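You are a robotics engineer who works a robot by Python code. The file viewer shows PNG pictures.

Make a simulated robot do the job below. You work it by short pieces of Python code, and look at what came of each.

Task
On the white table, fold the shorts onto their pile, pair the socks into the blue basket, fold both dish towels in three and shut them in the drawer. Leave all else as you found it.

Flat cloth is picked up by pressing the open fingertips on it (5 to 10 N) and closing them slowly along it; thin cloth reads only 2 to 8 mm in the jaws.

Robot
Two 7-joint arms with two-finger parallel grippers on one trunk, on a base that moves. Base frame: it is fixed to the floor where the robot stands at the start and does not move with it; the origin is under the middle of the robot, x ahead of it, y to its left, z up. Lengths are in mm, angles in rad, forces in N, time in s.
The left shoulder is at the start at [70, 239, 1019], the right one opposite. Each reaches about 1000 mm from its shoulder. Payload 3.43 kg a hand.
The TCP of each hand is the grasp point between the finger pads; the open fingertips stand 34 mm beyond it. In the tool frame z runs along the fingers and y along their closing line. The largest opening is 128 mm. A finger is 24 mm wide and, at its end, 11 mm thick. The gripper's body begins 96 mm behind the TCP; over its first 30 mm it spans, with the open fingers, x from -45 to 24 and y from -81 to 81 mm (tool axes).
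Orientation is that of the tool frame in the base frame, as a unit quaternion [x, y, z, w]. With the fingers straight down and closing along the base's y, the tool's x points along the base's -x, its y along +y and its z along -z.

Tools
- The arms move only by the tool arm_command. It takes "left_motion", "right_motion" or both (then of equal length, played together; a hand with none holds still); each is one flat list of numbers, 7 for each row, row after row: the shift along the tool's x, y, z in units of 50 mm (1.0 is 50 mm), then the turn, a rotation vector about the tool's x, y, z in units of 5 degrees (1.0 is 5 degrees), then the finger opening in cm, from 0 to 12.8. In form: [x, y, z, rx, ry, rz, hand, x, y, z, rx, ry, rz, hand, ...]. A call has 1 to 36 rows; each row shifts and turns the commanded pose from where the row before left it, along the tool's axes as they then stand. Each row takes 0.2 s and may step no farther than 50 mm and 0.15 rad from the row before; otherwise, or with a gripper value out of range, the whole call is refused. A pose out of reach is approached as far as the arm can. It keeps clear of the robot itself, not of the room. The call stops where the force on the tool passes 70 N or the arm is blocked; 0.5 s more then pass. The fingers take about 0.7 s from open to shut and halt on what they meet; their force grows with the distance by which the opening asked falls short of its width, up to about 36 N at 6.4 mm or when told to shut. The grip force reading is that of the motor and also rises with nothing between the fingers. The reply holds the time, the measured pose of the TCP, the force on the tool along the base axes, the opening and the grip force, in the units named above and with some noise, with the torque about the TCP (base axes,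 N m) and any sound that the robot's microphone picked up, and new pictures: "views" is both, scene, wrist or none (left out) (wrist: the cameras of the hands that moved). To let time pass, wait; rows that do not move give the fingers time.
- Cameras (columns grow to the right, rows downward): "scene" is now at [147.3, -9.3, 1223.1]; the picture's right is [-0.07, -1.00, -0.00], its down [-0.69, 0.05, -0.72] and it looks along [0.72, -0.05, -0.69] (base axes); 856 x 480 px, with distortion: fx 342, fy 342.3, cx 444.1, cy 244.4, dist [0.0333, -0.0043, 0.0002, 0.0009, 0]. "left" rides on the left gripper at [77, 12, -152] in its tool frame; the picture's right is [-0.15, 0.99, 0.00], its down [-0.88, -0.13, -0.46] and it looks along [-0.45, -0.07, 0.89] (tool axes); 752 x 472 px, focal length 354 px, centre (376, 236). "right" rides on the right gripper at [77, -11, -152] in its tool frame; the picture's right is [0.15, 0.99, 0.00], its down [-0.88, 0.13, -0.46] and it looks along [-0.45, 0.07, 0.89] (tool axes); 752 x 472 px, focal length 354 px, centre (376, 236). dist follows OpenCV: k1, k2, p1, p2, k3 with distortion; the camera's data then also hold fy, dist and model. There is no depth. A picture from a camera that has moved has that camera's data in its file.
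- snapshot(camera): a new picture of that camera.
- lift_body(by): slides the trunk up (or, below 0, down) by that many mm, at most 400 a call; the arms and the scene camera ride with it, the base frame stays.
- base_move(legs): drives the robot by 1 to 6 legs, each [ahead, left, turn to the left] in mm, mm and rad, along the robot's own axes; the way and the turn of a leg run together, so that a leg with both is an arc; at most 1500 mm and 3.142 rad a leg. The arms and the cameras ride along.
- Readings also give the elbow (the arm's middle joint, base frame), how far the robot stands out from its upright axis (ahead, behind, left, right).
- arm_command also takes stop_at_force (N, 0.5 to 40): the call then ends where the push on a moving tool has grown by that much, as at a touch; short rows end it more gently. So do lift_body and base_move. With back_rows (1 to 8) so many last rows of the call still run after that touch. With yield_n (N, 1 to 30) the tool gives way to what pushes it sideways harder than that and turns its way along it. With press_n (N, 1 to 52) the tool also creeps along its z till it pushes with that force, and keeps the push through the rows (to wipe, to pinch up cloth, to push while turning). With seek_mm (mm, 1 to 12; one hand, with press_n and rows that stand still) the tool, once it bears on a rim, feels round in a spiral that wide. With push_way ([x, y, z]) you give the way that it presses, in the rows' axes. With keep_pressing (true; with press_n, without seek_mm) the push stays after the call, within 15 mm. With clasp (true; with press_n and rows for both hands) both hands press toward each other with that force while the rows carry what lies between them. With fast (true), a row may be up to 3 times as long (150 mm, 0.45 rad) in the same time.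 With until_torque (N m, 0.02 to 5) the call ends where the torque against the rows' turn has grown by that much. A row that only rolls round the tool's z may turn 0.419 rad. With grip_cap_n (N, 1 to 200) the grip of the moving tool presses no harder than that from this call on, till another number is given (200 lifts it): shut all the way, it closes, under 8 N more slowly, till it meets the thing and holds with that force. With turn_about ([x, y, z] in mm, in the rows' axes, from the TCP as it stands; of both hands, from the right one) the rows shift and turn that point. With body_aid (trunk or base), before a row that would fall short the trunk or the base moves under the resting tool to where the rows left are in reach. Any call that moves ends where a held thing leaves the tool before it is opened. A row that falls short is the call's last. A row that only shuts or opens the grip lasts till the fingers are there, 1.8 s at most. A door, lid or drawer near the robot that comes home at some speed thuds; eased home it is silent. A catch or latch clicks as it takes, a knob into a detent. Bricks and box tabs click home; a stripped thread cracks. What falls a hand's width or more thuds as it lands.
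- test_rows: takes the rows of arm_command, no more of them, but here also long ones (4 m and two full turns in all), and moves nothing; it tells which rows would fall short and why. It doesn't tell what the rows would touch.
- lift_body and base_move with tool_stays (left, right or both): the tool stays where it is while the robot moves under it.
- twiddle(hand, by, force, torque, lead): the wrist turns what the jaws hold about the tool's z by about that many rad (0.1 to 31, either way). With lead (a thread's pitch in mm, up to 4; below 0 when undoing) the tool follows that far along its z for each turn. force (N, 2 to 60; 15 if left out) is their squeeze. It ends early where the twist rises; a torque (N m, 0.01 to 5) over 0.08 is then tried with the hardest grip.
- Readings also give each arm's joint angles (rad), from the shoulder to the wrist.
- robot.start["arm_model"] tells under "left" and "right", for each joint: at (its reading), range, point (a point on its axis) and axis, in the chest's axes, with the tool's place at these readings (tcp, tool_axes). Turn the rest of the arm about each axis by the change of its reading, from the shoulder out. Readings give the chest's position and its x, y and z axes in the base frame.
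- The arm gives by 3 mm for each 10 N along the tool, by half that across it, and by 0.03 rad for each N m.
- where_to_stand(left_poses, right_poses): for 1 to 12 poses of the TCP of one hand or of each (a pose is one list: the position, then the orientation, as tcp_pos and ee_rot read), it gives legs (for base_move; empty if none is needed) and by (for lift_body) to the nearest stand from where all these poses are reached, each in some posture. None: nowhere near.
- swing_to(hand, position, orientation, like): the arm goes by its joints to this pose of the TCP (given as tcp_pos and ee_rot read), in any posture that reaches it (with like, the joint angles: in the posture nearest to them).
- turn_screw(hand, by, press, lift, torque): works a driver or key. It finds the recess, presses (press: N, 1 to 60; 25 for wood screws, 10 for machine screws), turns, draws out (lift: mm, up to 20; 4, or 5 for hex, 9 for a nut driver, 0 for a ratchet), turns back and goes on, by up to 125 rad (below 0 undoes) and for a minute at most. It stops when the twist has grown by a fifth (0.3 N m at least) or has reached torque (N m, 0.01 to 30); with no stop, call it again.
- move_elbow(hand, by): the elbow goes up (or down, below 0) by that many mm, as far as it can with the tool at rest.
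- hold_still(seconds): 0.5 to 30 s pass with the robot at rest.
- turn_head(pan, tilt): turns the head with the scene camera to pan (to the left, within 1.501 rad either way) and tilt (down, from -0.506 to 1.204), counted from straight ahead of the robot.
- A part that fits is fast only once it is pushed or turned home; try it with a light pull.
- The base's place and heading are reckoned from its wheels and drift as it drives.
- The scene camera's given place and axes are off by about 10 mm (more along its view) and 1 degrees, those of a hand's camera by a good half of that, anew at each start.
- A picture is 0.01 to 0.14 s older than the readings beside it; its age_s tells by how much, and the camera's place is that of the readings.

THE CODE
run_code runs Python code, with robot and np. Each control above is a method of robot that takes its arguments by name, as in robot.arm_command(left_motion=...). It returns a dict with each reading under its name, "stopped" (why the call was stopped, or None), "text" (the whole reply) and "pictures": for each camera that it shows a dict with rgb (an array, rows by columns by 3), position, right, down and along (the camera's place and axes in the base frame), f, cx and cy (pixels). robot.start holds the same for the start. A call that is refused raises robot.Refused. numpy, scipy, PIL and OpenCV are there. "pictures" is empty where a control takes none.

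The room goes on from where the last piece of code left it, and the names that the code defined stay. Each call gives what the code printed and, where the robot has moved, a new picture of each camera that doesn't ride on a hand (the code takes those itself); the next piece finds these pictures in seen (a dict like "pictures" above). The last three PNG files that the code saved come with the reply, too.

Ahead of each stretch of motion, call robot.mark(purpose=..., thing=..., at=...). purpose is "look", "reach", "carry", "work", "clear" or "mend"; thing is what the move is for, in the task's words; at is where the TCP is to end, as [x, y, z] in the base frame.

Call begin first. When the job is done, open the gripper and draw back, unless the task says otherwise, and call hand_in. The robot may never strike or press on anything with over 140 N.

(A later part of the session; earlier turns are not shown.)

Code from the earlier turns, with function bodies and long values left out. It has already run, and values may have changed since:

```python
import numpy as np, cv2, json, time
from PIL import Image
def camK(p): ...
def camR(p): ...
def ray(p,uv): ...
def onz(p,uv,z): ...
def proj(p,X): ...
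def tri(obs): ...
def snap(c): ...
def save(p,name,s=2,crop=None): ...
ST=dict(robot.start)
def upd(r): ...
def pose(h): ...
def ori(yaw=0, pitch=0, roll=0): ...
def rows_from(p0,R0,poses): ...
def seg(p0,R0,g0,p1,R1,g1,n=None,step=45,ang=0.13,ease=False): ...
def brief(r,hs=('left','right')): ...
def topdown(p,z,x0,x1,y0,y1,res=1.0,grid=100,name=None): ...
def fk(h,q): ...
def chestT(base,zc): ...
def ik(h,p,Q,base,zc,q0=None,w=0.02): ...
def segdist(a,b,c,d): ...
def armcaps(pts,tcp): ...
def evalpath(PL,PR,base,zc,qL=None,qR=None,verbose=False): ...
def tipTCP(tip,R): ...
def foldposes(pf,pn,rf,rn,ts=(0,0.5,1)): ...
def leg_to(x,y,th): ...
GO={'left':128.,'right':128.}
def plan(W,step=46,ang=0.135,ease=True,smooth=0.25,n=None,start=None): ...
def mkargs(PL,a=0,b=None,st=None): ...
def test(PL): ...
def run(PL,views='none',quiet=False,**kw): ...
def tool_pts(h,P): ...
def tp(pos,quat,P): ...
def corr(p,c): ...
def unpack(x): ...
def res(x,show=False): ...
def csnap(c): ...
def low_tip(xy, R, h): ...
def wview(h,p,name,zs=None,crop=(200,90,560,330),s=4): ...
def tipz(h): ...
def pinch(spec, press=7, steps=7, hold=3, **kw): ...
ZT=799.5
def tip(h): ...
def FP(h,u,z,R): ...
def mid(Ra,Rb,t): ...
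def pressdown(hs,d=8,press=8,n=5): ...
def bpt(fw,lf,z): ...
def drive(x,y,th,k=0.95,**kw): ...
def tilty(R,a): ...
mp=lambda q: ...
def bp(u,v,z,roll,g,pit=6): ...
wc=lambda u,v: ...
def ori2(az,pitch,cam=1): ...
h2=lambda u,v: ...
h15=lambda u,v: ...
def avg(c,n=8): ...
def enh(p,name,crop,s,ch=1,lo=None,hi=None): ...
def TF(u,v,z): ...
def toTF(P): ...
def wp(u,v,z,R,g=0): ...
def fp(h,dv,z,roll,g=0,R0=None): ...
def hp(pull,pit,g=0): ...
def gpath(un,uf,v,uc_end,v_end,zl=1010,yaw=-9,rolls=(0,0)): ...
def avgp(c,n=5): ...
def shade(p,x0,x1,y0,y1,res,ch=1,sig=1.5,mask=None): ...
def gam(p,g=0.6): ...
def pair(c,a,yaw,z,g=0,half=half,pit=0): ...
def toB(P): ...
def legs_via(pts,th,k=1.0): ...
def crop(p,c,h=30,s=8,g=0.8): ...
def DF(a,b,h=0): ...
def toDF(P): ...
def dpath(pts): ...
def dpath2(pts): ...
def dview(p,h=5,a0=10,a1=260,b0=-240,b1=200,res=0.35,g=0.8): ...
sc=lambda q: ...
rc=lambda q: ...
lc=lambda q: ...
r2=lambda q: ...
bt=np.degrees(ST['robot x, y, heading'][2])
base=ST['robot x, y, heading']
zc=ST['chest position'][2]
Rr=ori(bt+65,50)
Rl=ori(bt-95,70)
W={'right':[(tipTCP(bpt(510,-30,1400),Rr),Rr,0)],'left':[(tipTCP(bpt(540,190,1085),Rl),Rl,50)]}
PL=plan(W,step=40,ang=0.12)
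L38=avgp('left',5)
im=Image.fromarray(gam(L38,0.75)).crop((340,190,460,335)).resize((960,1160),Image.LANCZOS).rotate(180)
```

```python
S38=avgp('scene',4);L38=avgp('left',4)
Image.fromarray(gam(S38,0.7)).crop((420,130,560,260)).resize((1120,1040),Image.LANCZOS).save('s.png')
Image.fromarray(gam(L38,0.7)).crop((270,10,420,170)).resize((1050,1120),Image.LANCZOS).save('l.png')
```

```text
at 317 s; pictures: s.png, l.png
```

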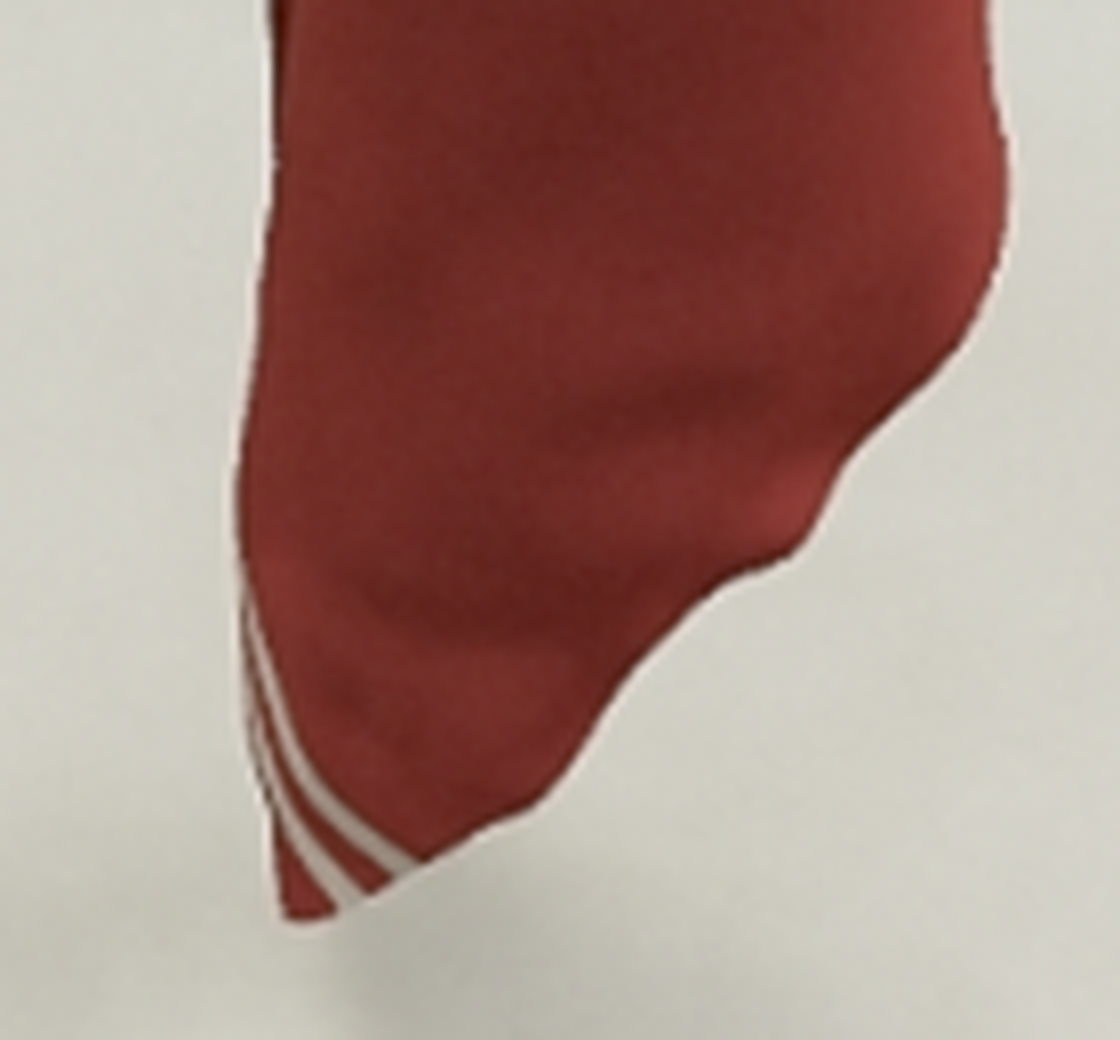

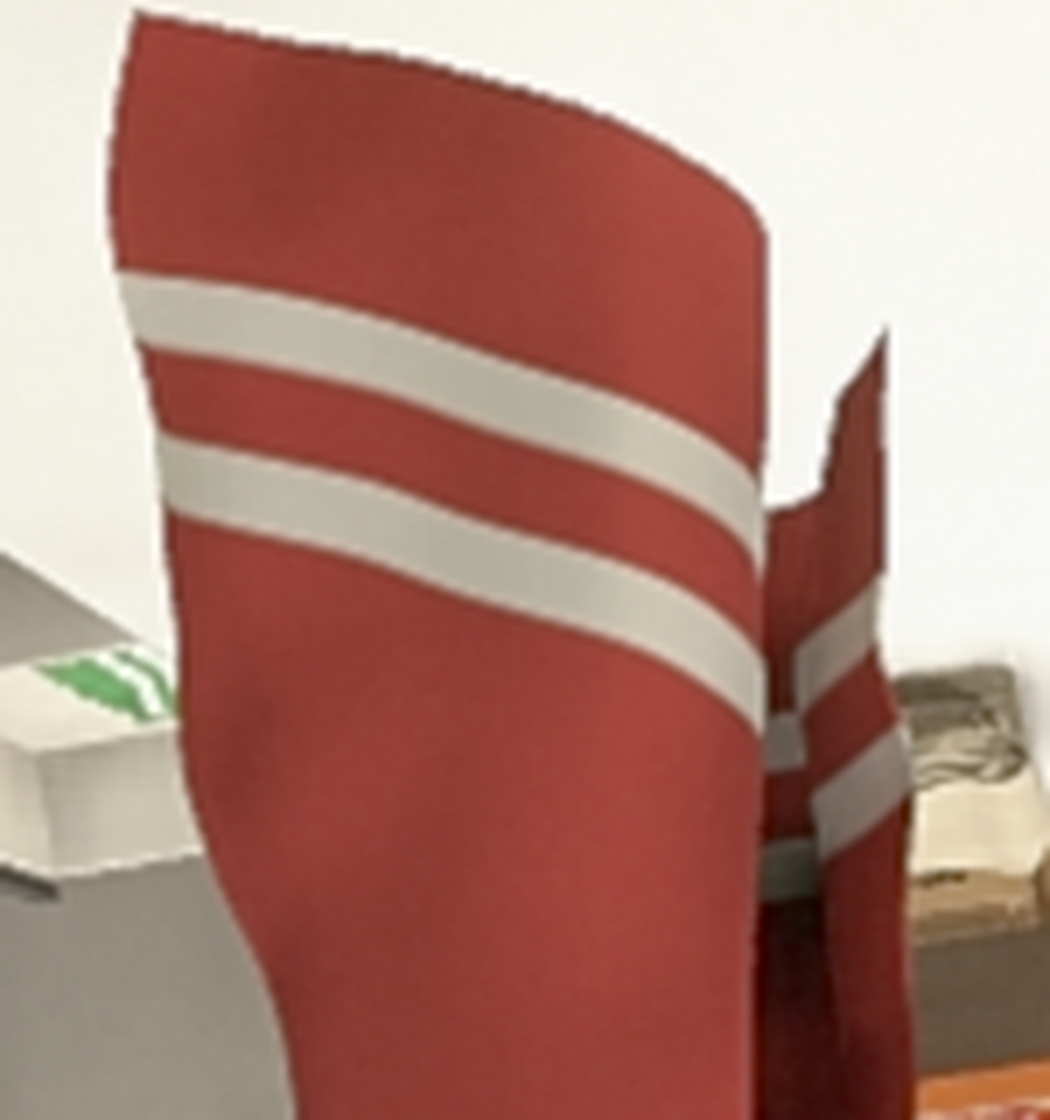

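```python
l3=lambda q:np.array(q)/7+[270,10]-0.5
s3=lambda q:np.array(q)/8+[420,130]-0.5
D,e=tri([(S38,s3((285,920))),(L38,l3((137,12)))]);print('D',toB(D),e)
D2,e=tri([(S38,s3((425,860))),(L38,l3((168,512)))]);print('D2',toB(D2),e,np.linalg.norm(D2-D))
o=np.array(L38['position'])
for d in (360,380,400,420,440):
    C=o+ray(L38,l3((886,325)))[0]*d
    v=ray(L38,l3((912,792)))[0];t=np.linalg.norm((C-o)[:2])/np.linalg.norm(v[:2]);C2=o+v*t
    print(d,toB(C),np.linalg.norm(C2-C).round(1),np.linalg.norm(C-tip('right')).round())
print(toB(onz(S38,s3((237,500)),920)),toB(onz(S38,s3((237,500)),950)))
```

```text
D [[446.3 -12.4 878.4]] [0.6 0.6]
D2 [[428.5 -41.4 941.3]] [1.1 1.1] 71.53481669788493
360 [[556.2  42.9 963.4]] 58.5 443.0
380 [[555.6  24.  957. ]] 61.8 447.0
400 [[554.9   5.1 950.6]] 65.1 451.0
420 [[554.3 -13.8 944.2]] 68.3 456.0
440 [[553.7 -32.8 937.7]] 71.6 462.0
[[540.9  -1.  920. ]] [[ 5.188e+02 -4.000e-01  9.500e+02]]
at 317 s; pictures: none, as the robot has not moved
```

```python
Cb=np.array([554,-12,945.]);C=bpt(*Cb)
Rl=ori(bt-120,78)
zt=Rl.apply([0,0,1])
PL=plan({'left':[(tipTCP(C+[0,0,14]-zt*75,Rl),Rl,32)]},step=36)
if test(PL):
    robot.mark(purpose='reach',thing='red dish towel',at=[float(x) for x in C])
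    run(PL)
    L39=avgp('left',3);S39=avgp('scene',3)
    save(gam(L39,0.7),'l.png',1.7);save(gam(S39,0.8),'s.png',3,(280,60,620,300))
```

```text
test(7 rows): every row is in reach
t 319.6 stopped: None
  left [1101.4, 569.6, 981.4] zdir [-0.61 -0.76 -0.21] ydir [ 0.78 -0.63 -0.01] F [3.2, 0.3, -0.7] open 33.3 gf 0.0 elb [963.0, 931.0, 1098.0]
at 320 s; pictures: scene, l.png, s.png
```

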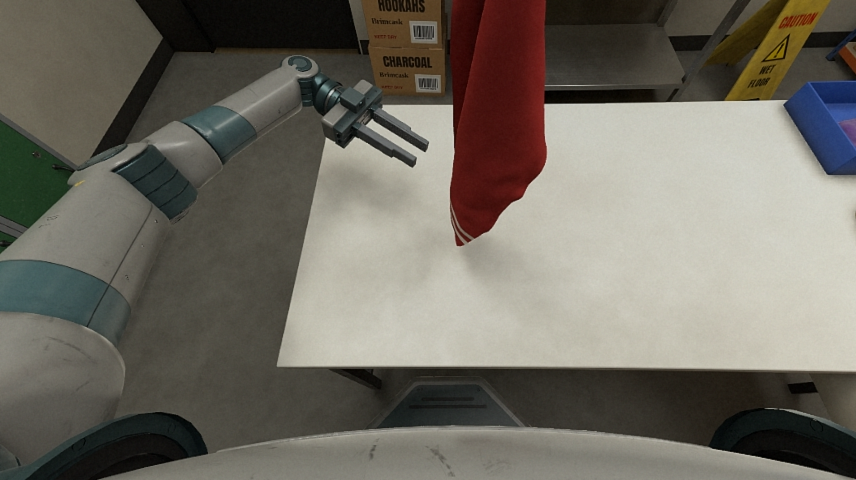

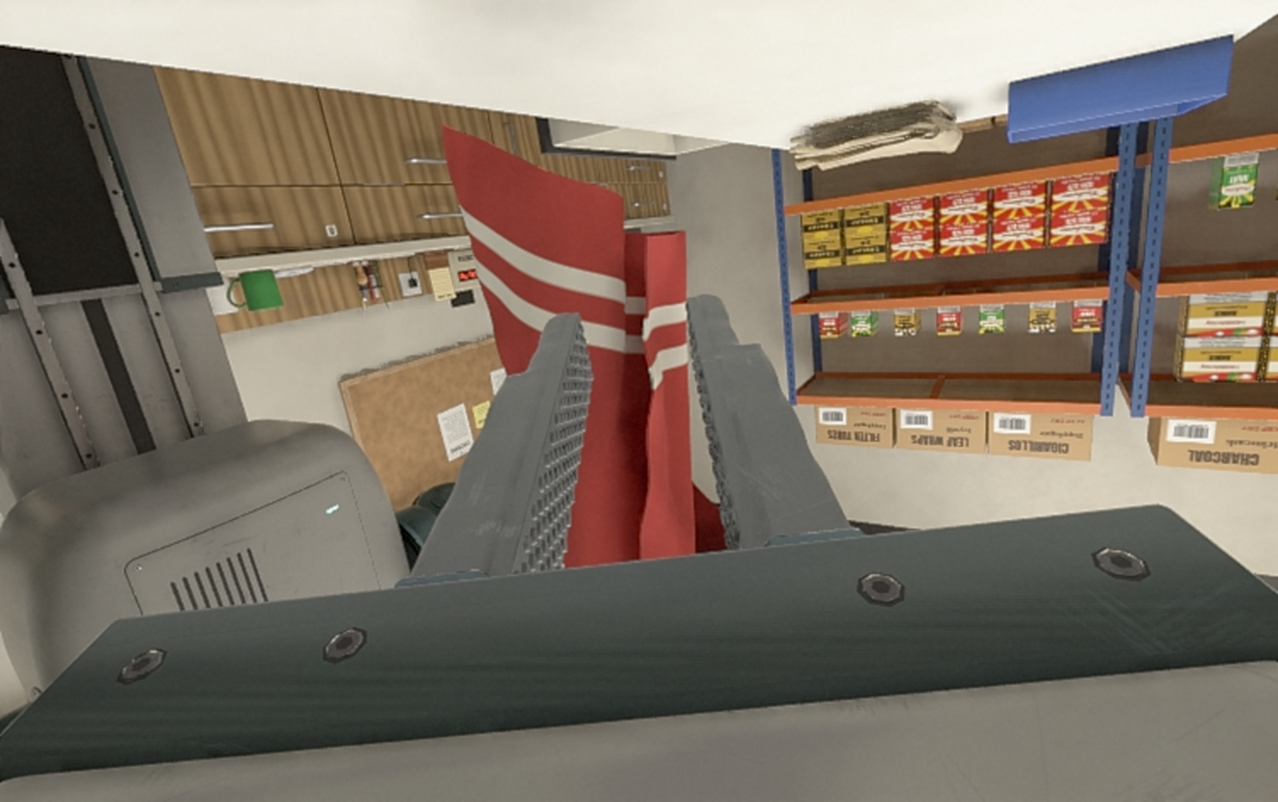

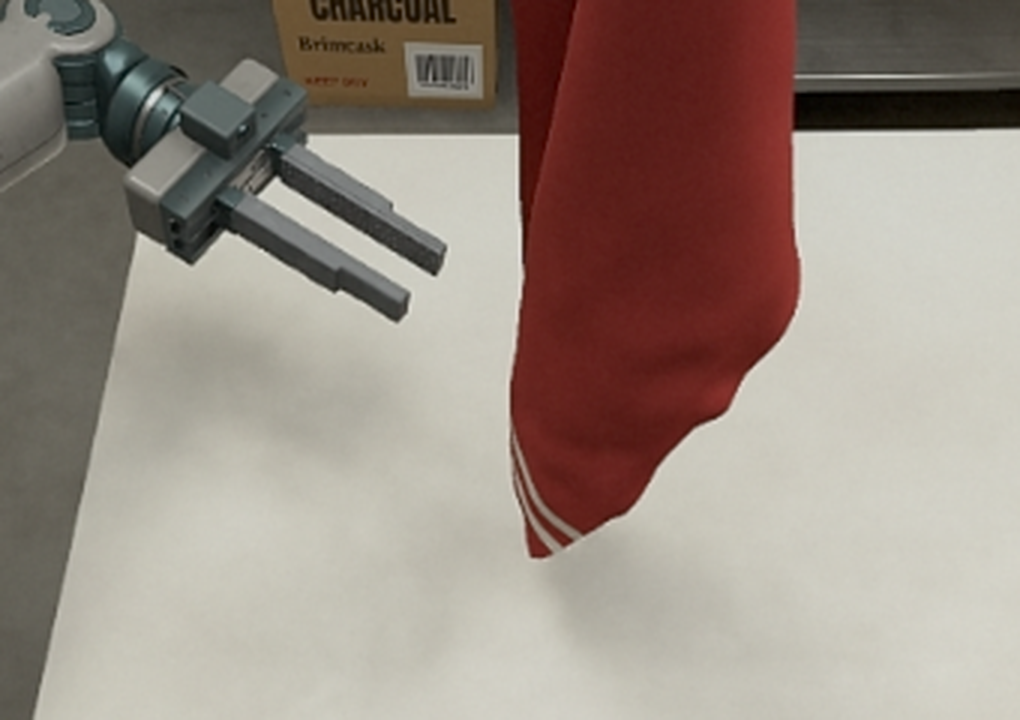

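```python
Image.fromarray(gam(L39,0.6)).crop((345,115,425,245)).resize((800,1300),Image.LANCZOS).save('l.png')
l4=lambda q:np.array(q)/1.7-0.3
Rl_=pose('left')[1];pl_=pose('left')[0]
def intool(P): return Rl_.inv().apply(np.array(P)-pl_).round(1)
for nm,a,b in [('C',(646,233),(886,325)),('C alt',(686,231),(886,325)),('s1',(644,318),(880,578)),('s2',(655,388),(912,792)),('fold',(686,231),(825,490)),('D',(443,125),(137,12))]:
    X,e=tri([(L39,l4(a)),(L38,l3(b))]);print(nm,toB(X),e,intool(X))
```

```text
C [[554.  -19.9 942. ]] [0.1 0.1] [ 15.1   5.1 118.6]
C alt [[556.6 -44.4 938.9]] [5.9 5.9] [ 13.9  19.7 138.7]
s1 [[548.4 -18.3 978.9]] [0.1 0.1] [-21.3  -0.8 112.3]
s2 [[ 549.3  -17.8 1011.8]] [0.3 0.3] [-53.3  -0.4 104.7]
fold [[537.  -89.9 944.2]] [0.2 0.2] [ -1.5  25.5 185.7]
D [[445.7 -16.7 876.8]] [0.2 0.2] [ 68.8 -89.7 182.8]
at 320 s; pictures: l.png
```

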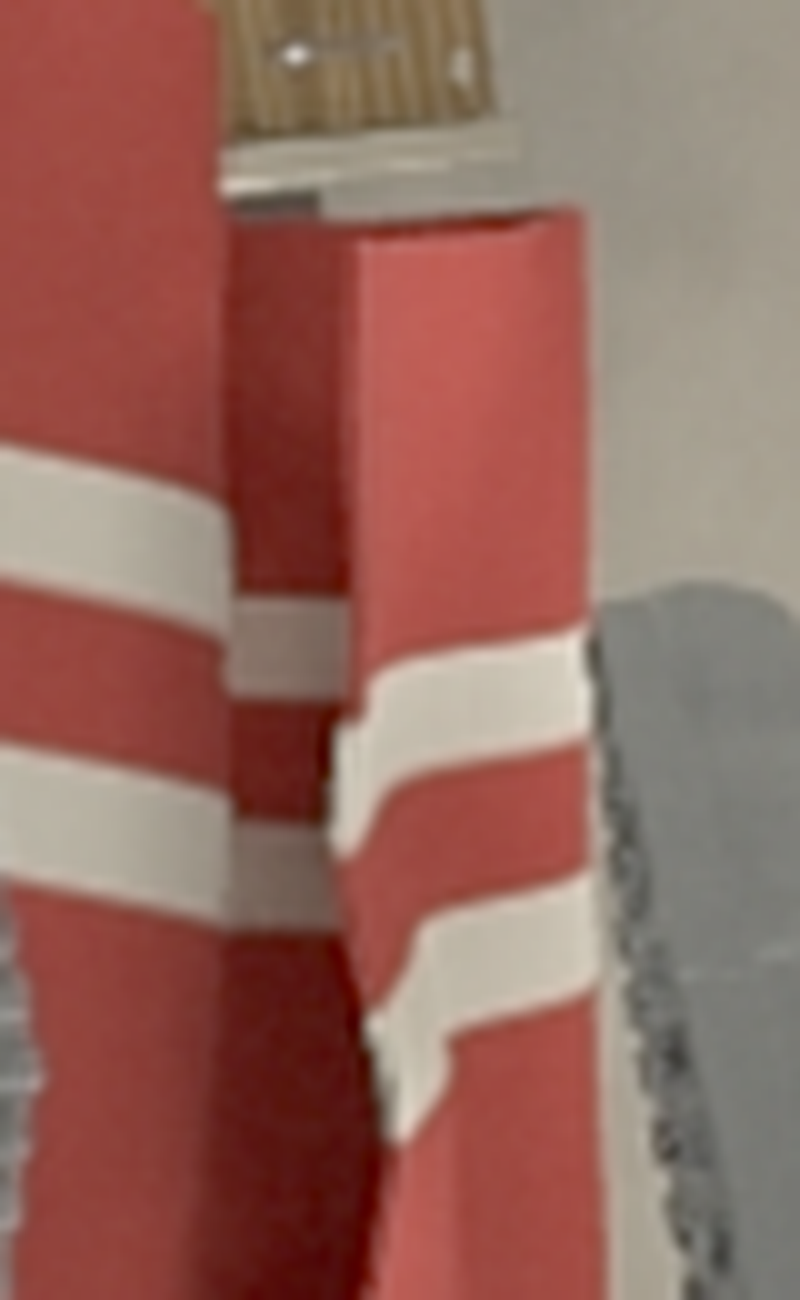

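```python
C=bpt(554,-19.9,942)
Rl=ori(bt-98,80);zt=Rl.apply([0,0,1]);yt=Rl.apply([0,1,0]);print(zt,yt)
G=C+[0,0,13]+yt*4+zt*23
PL=plan({'left':[(tipTCP(G-zt*62,Rl),Rl,22)]},step=30,ang=0.11)
if test(PL):
    robot.mark(purpose='reach',thing='red dish towel',at=[float(x) for x in tipTCP(G,Rl)])
    run(PL)
    L40=avgp('left',3)
    Image.fromarray(gam(L40,0.6)).crop((320,110,440,260)).resize((960,1200),Image.LANCZOS).save('l.png')
    print(proj(L40,C[None]))
```

```text
[-0.28125533 -0.94379116 -0.17364818] [ 0.95835066 -0.28559415  0.        ]
test(5 rows): every row is in reach
t 322.2 stopped: None
  left [1058.5, 546.1, 968.4] zdir [-0.28 -0.94 -0.17] ydir [ 0.96 -0.29  0.  ] F [3.3, 1.4, -2.1] open 22.2 gf 0.0 elb [899.0, 1018.0, 1062.0]
[[367.64195555 155.79421801]]
at 323 s; pictures: scene, l.png
```

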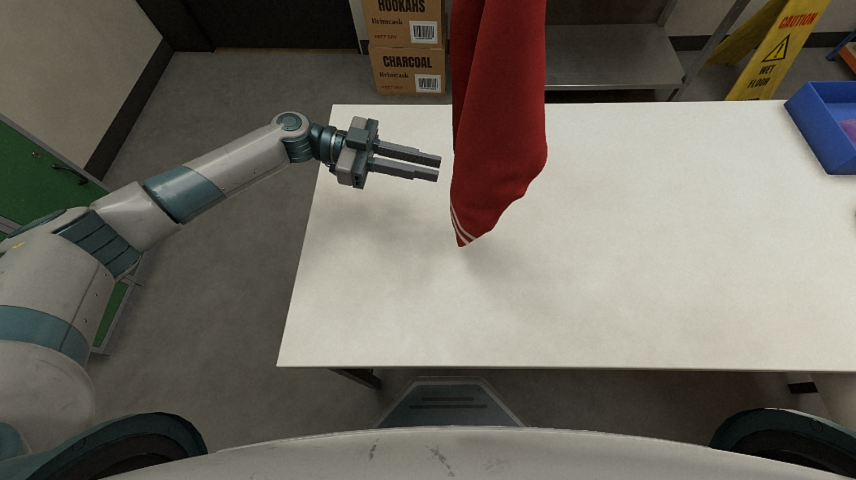

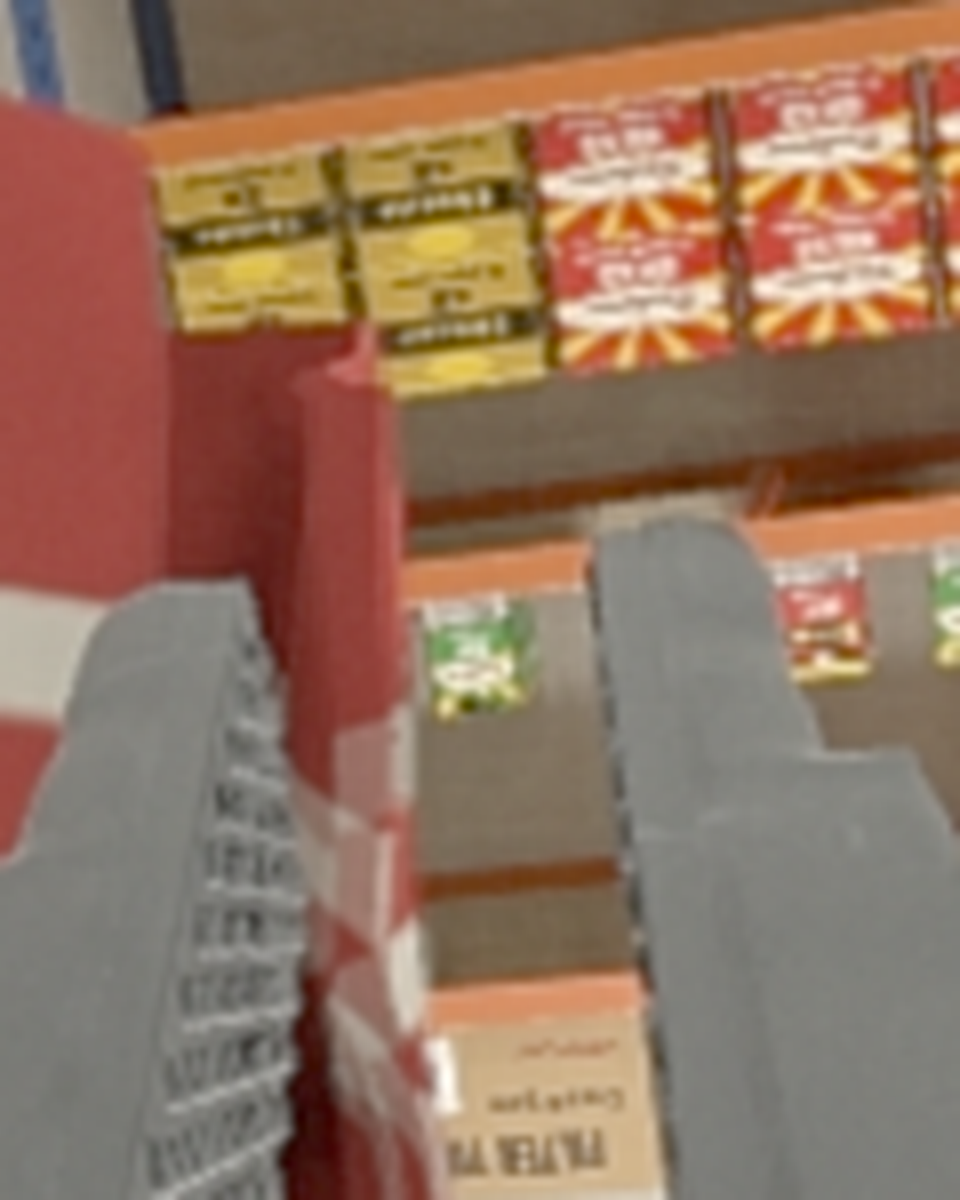

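```python
ps=[csnap('left') for i in range(4)]
Rl_=pose('left')[1];pl_=pose('left')[0]
ims=[]
for p in ps:
    im=cv2.resize(gam(p,0.6),None,fx=5,fy=5,interpolation=cv2.INTER_CUBIC)
    zc_=intool(C)[2]
    for sg in (-1,1):
        Q=tool_pts('left',[[12,sg*11,zc_],[12,sg*22,zc_],[-12,sg*22,zc_],[-12,sg*11,zc_]])
        cv2.polylines(im,[((proj(p,Q)+0.5)*5).astype(np.int32)],True,(0,255,255),1,cv2.LINE_AA)
    ims.append(im[130*5:240*5,325*5:415*5])
Image.fromarray(np.vstack([np.hstack(ims[:2]),np.hstack(ims[2:])])).save('l.png');print(intool(C))
```

```text
[14.1 -3.5 75. ]
at 323 s; pictures: l.png
```

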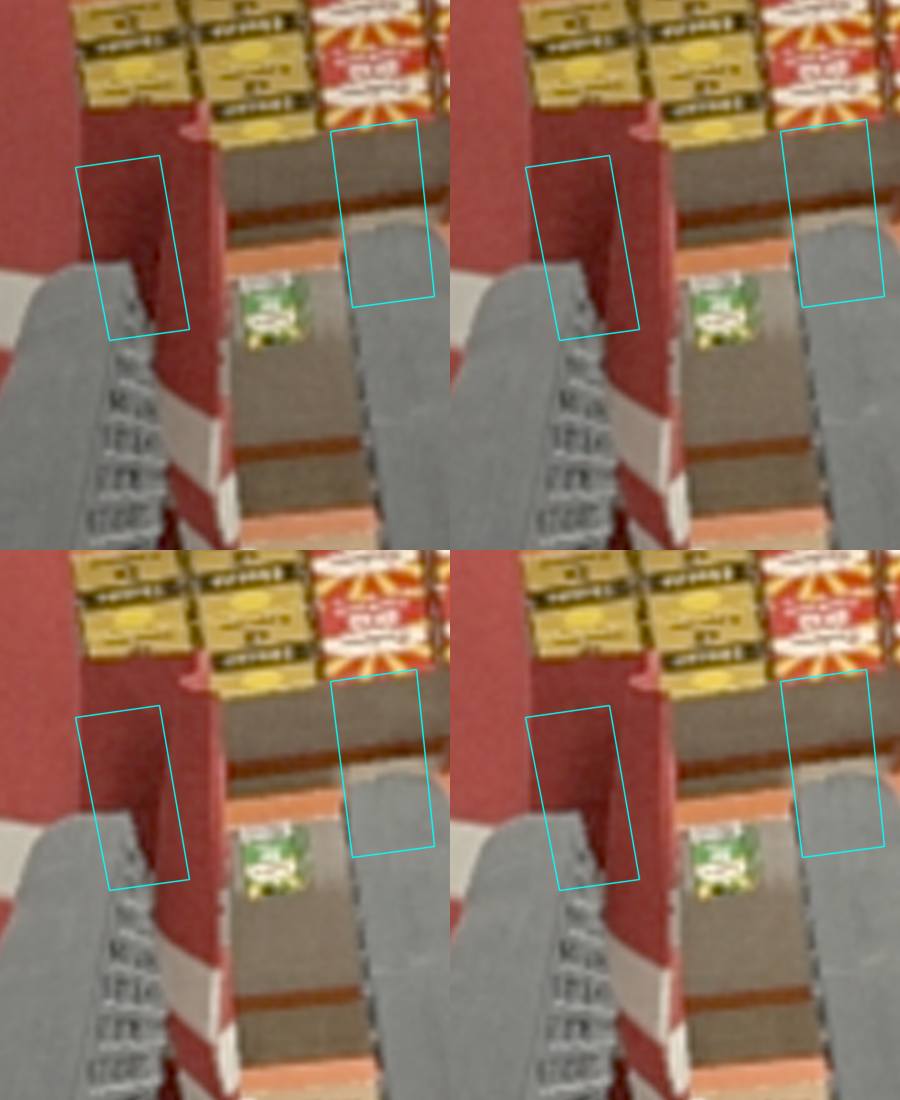

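```python
p,R=pose('left')
PL=plan({'left':[(tipTCP(G+yt*1+zt*2,Rl),Rl,22)]},step=18)
if test(PL):
    run(PL)
    L41=csnap('left')
    r=upd(robot.arm_command(left_motion=[0,0,0,0,0,0,0.0]*2,views='none'));GO['left']=0;brief(r,['left'])
    L42=csnap('left')
    Image.fromarray(np.hstack([np.array(Image.fromarray(gam(q,0.6)).crop((300,110,450,300)).resize((750,950),Image.LANCZOS)) for q in (L41,L42)])).save('a.png')
```

```text
test(5 rows): every row is in reach
t 324.5 stopped: None
  left [1041.0, 485.7, 956.3] zdir [-0.28 -0.94 -0.18] ydir [ 0.96 -0.28  0.  ] F [2.8, 1.5, -2.3] open 22.2 gf 0.0 elb [911.0, 984.0, 1050.0]
t 325.9 stopped: None
  left [1041.4, 485.5, 956.3] zdir [-0.28 -0.94 -0.17] ydir [ 0.96 -0.29 -0.  ] F [2.8, 1.3, -2.0] open 1.9 gf 36.0 elb [911.0, 983.0, 1050.0]
at 326 s; pictures: scene, a.png
```

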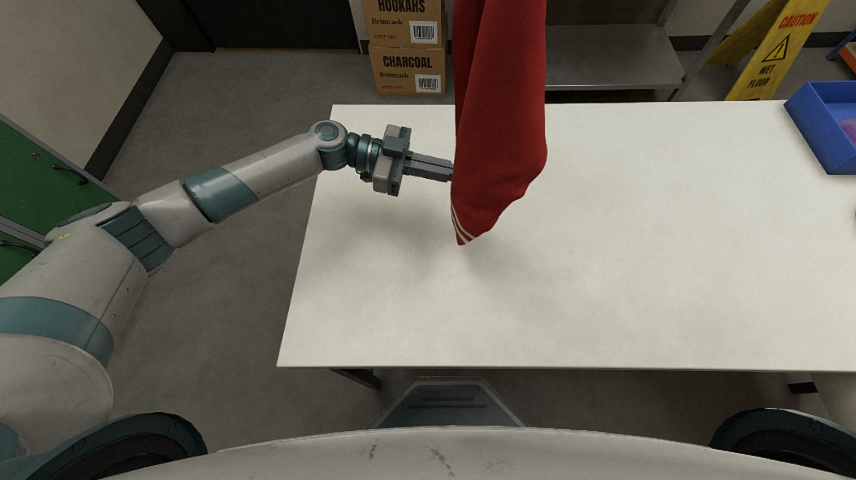

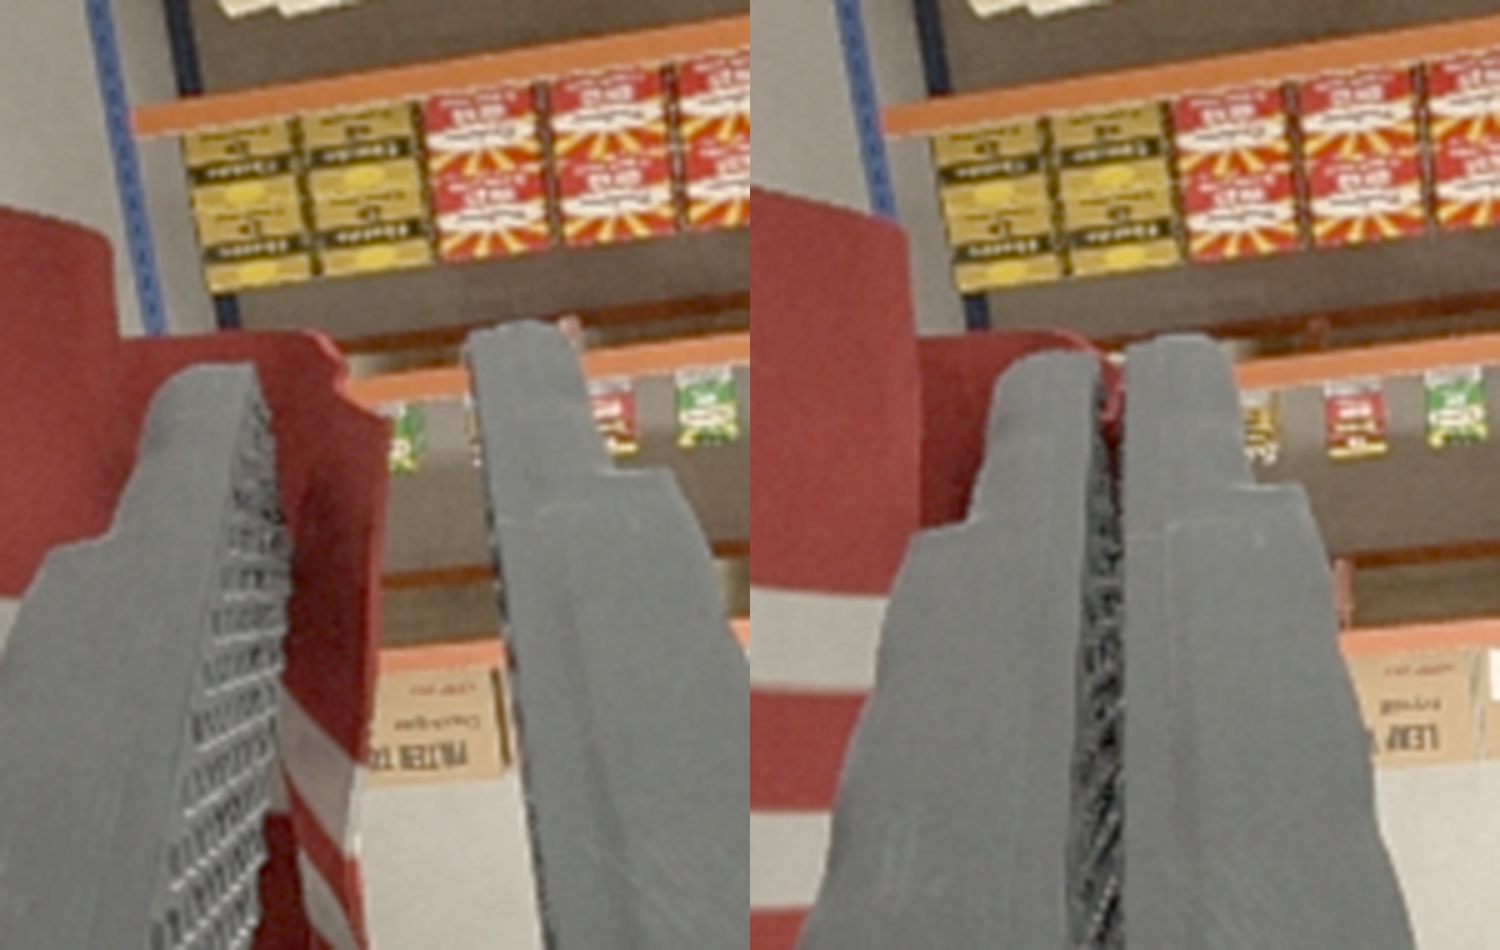

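```python
tl,tr=toB(tip('left'))[0],toB(tip('right'))[0];print(tl,tr,np.linalg.norm(tl-tr))
Dst=np.linalg.norm(tl-tr)-6
Rl0=pose('left')[1];Rr0=pose('right')[1]
Rl1=ori2(bt,25,1);Rr1=ori(bt+10,35)
W={'left':[],'right':[]}
c0=(tl+tr)/2;c1=np.array([700,0,1175.]);d0=(tl-tr)/np.linalg.norm(tl-tr);d1=np.array([0,1,0.])
for t in np.linspace(0,1,7)[1:]:
    d=d0*(1-t)+d1*t;ang=np.arccos(d0@d1);d=(np.sin((1-t)*ang)*d0+np.sin(t*ang)*d1)/np.sin(ang)
    c=c0+(c1-c0)*t
    a=mid(Rl0,Rl1,t);b=mid(Rr0,Rr1,t)
    W['left'].append((tipTCP(bpt(*(c+d*Dst/2)),a),a,0));W['right'].append((tipTCP(bpt(*(c-d*Dst/2)),b),b,0))
PL=plan(W,step=36,ang=0.12,smooth=0.1)
print([round(np.linalg.norm(a[0]+a[1].apply([0,0,34])-b[0]-b[1].apply([0,0,34]))) for a,b in zip(PL['left'],PL['right'])])
print(evalpath([(a,b) for a,b,c in PL['left']],[(a,b) for a,b,c in PL['right']],base,zc))
if test(PL):
    robot.mark(purpose='work',thing='red dish towel',at=[float(x) for x in PL['left'][-1][0]])
    run(PL)
    S43=csnap('scene');L43=csnap('left');R43=csnap('right')
    save(gam(S43,0.7),'s.png',3,(230,0,660,260));save(gam(L43,0.8),'l.png',1.5);save(gam(R43,0.9),'r.png',1.5)
```

```text
[555.1 -45.1 950.4] [ 510.3  -31.3 1398.4] 450.4458680019166
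[446, 443, 442, 441, 442, 441, 443, 441, 443, 441, 442, 441, 442, 444]
(np.float64(0.0), 448)
test(14 rows): every row is in reach
t 329.3 stopped: None
  left [1200.8, 698.1, 1206.3] zdir [ 0.41 -0.06 -0.91] ydir [ 0.9  -0.14  0.42] F [0.1, -0.4, -0.8] open 1.9 gf 36.1 elb [952.0, 1018.0, 1399.0]
  right [1128.9, 256.0, 1203.9] zdir [ 0.57  0.01 -0.82] ydir [-0.03  1.   -0.  ] F [0.6, 3.6, 1.3] open 3.0 gf 8.1 elb [785.0, -5.0, 1325.0]
at 331 s; pictures: scene, s.png, l.png, r.png
```

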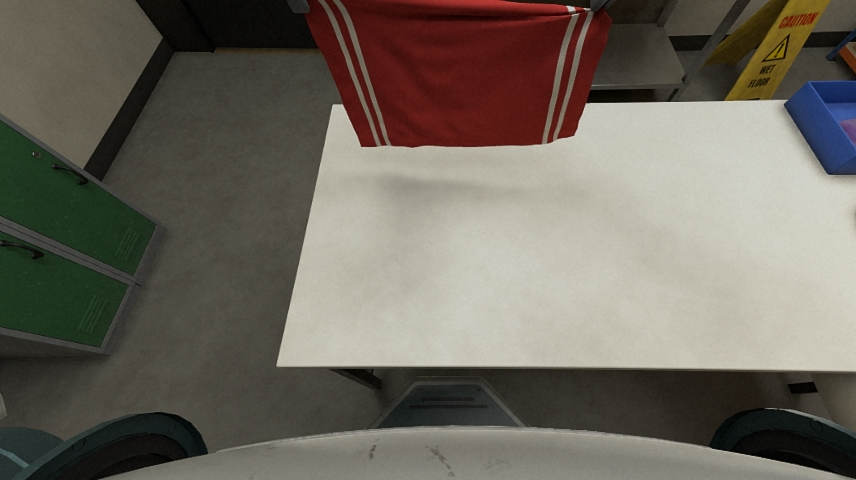

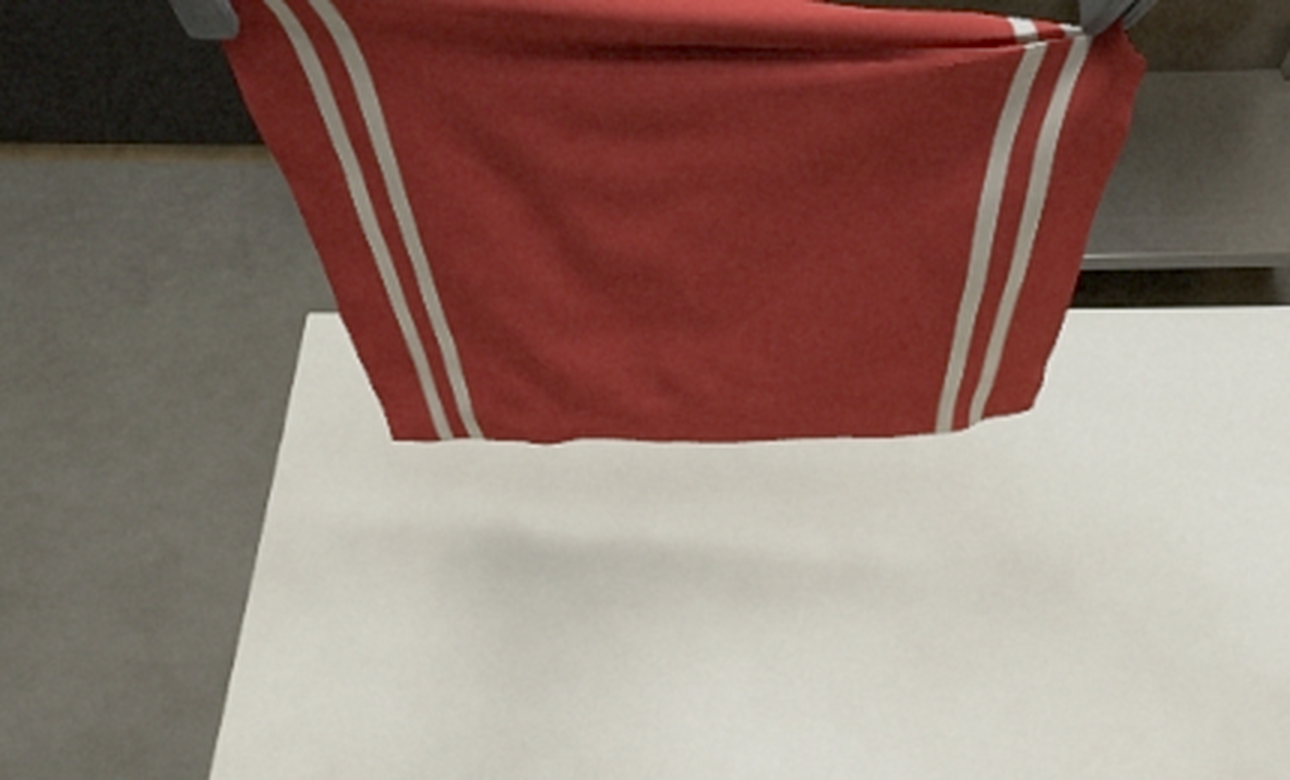

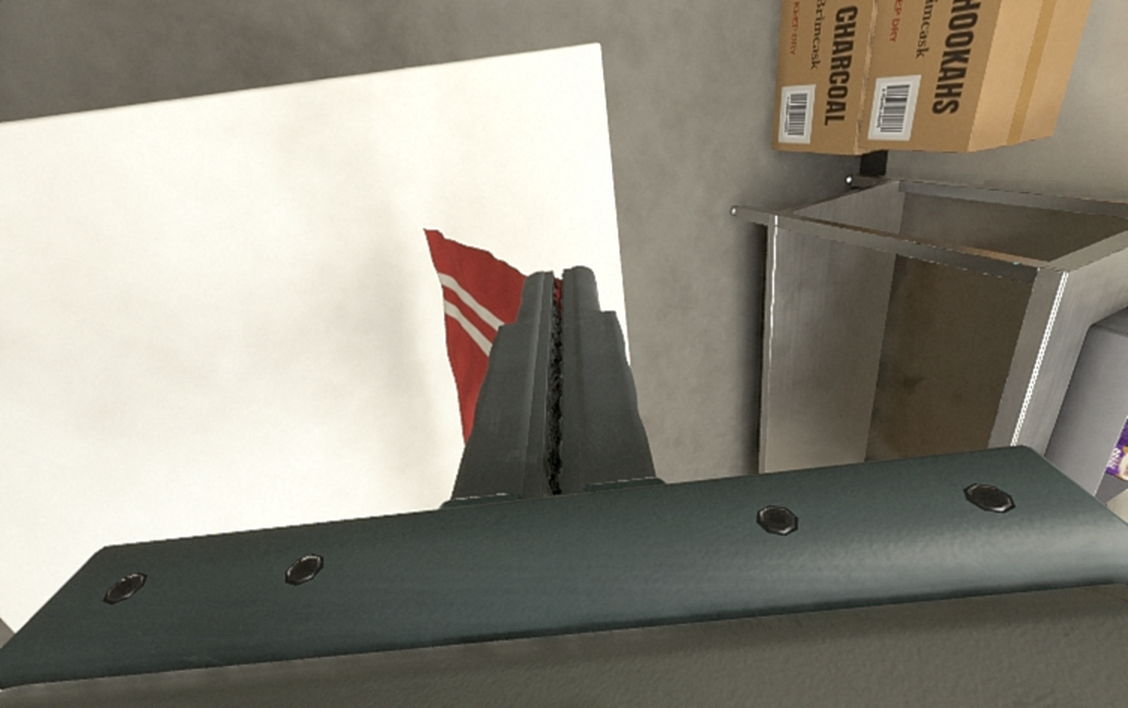

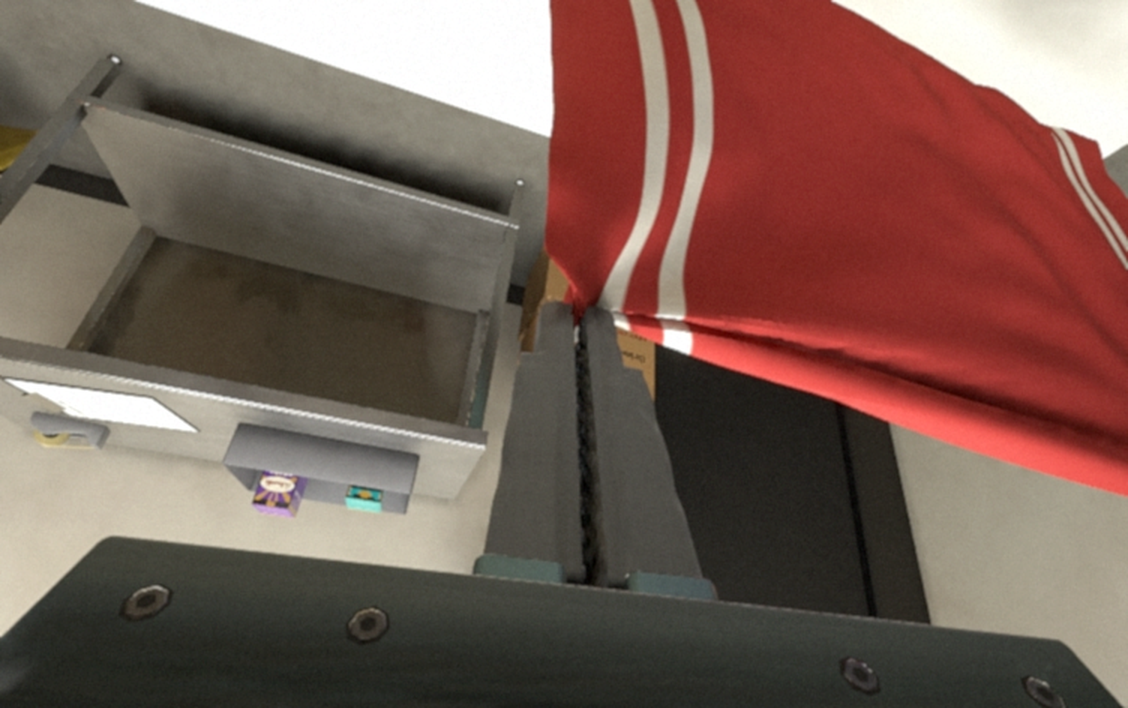

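```python
S43=csnap('scene');L43=csnap('left');R43=csnap('right')
s4=lambda q:np.array(q)/3+[230,0]-0.33
X,e=tri([(S43,s4((394,439))),(L43,np.array((425,229))/1.5)]);print('D',toB(X),e)
X2,e=tri([(S43,s4((394,439))),(R43,np.array((1098,142))/1.5)]);print('D',toB(X2),e)
print(toB(onz(S43,s4([(394,439),(550,443),(750,442),(950,432),(1033,408)]),X[2])))
print(toB(tip('left')),toB(tip('right')))
save(gam(R43,0.9),'r.png',6,(330,130,530,290))
```

```text
D [[699.8 196.8 880.6]] [0.5 0.5]
D [[705.7 199.5 876. ]] [1.5 1.5]
[[ 699.4  197.1  880.6]
 [ 694.8   78.4  880.6]
 [ 694.4  -73.5  880.6]
 [ 702.4 -225.6  880.6]
 [ 725.8 -292.2  880.6]]
[[ 699.9  222.1 1175.4]] [[ 699.8 -222.5 1176.1]]
at 331 s; pictures: r.png
```

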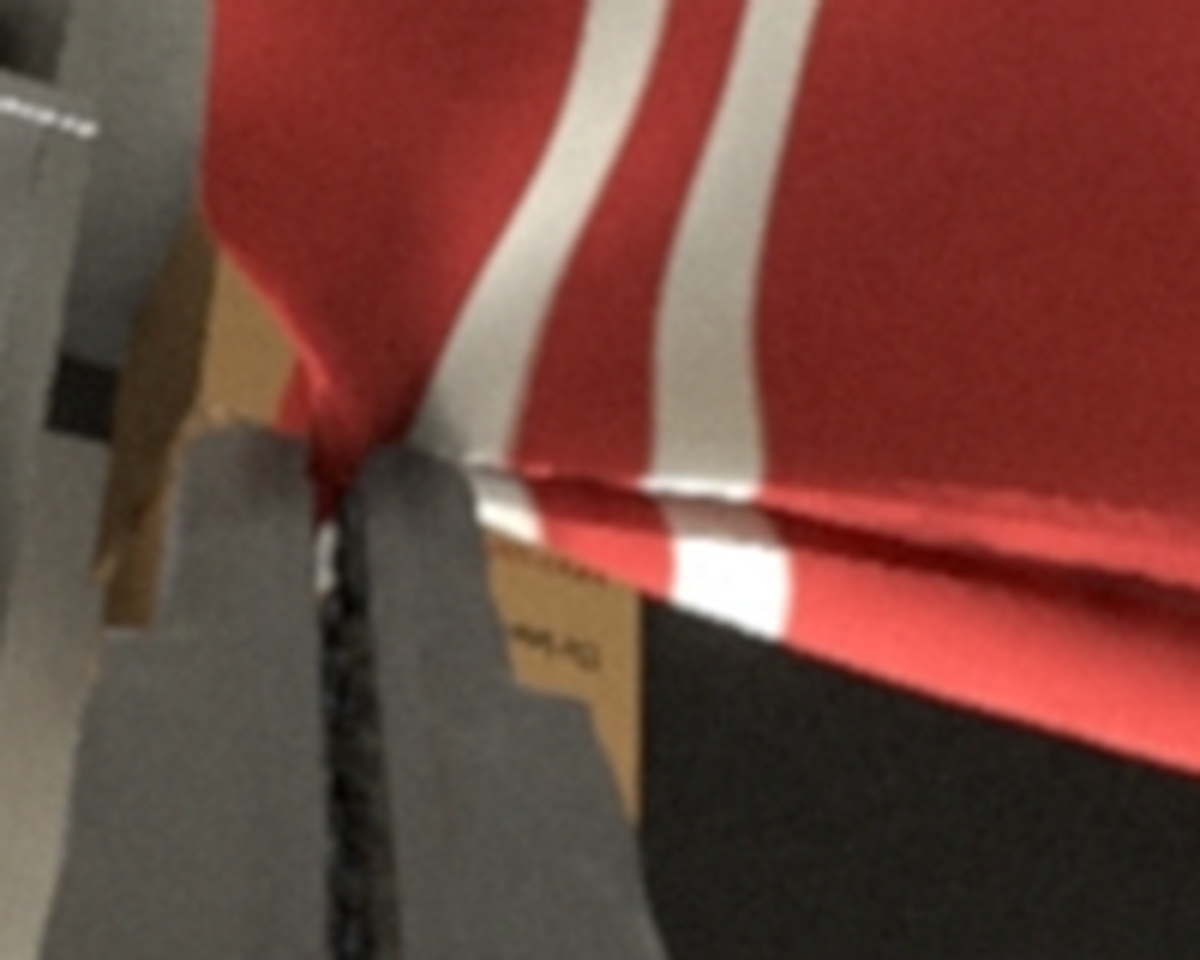

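```python
def rpath(pts):
    W={'left':[],'right':[]}
    for x,h,pit,k,hw in pts:
        Rl=ori2(bt,pit,1);Rr=mid(ori(bt,pit),ori2(bt,pit,1),k)
        W['left'].append((tipTCP(bpt(x,hw,ZT+h),Rl),Rl,0));W['right'].append((tipTCP(bpt(x,-hw,ZT+h),Rr),Rr,0))
    return W
PR=[(765,325,32,0.35,221),(778,300,33,0.5,221),(758,283,33,0.6,221),(718,265,33,0.7,221),(640,236,32,0.85,221),(525,140,26,0.9,221),(440,55,17,0.9,221),(405,15,12,0.9,221)]
PL=plan(rpath(PR),step=28,smooth=0.15)
print(evalpath([(a,b) for a,b,c in PL['left']],[(a,b) for a,b,c in PL['right']],base,zc))
if test(PL):
    robot.mark(purpose='work',thing='red dish towel',at=[float(x) for x in PL['left'][-1][0]])
    run(PL)
    S44=csnap('scene');L44=csnap('left');R44=csnap('right')
    save(gam(S44,0.8),'s.png',3,(230,100,660,360));save(gam(L44,0.8),'l.png',1.5);save(gam(R44,0.9),'r.png',1.5)
```

```text
(np.float64(0.0), 442)
test(25 rows): every row is in reach
t 337.2 stopped: None
  left [917.6, 740.2, 846.4] zdir [ 0.21 -0.03 -0.98] ydir [ 0.97 -0.14  0.21] F [0.0, 0.6, -0.2] open 1.9 gf 35.7 elb [931.0, 1060.0, 1190.0]
  right [852.0, 304.4, 847.4] zdir [ 0.21 -0.03 -0.98] ydir [0.98 0.01 0.21] F [0.9, 0.4, 1.0] open 2.6 gf 7.9 elb [707.0, -11.0, 1103.0]
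at 337 s; pictures: scene, s.png, l.png, r.png
```

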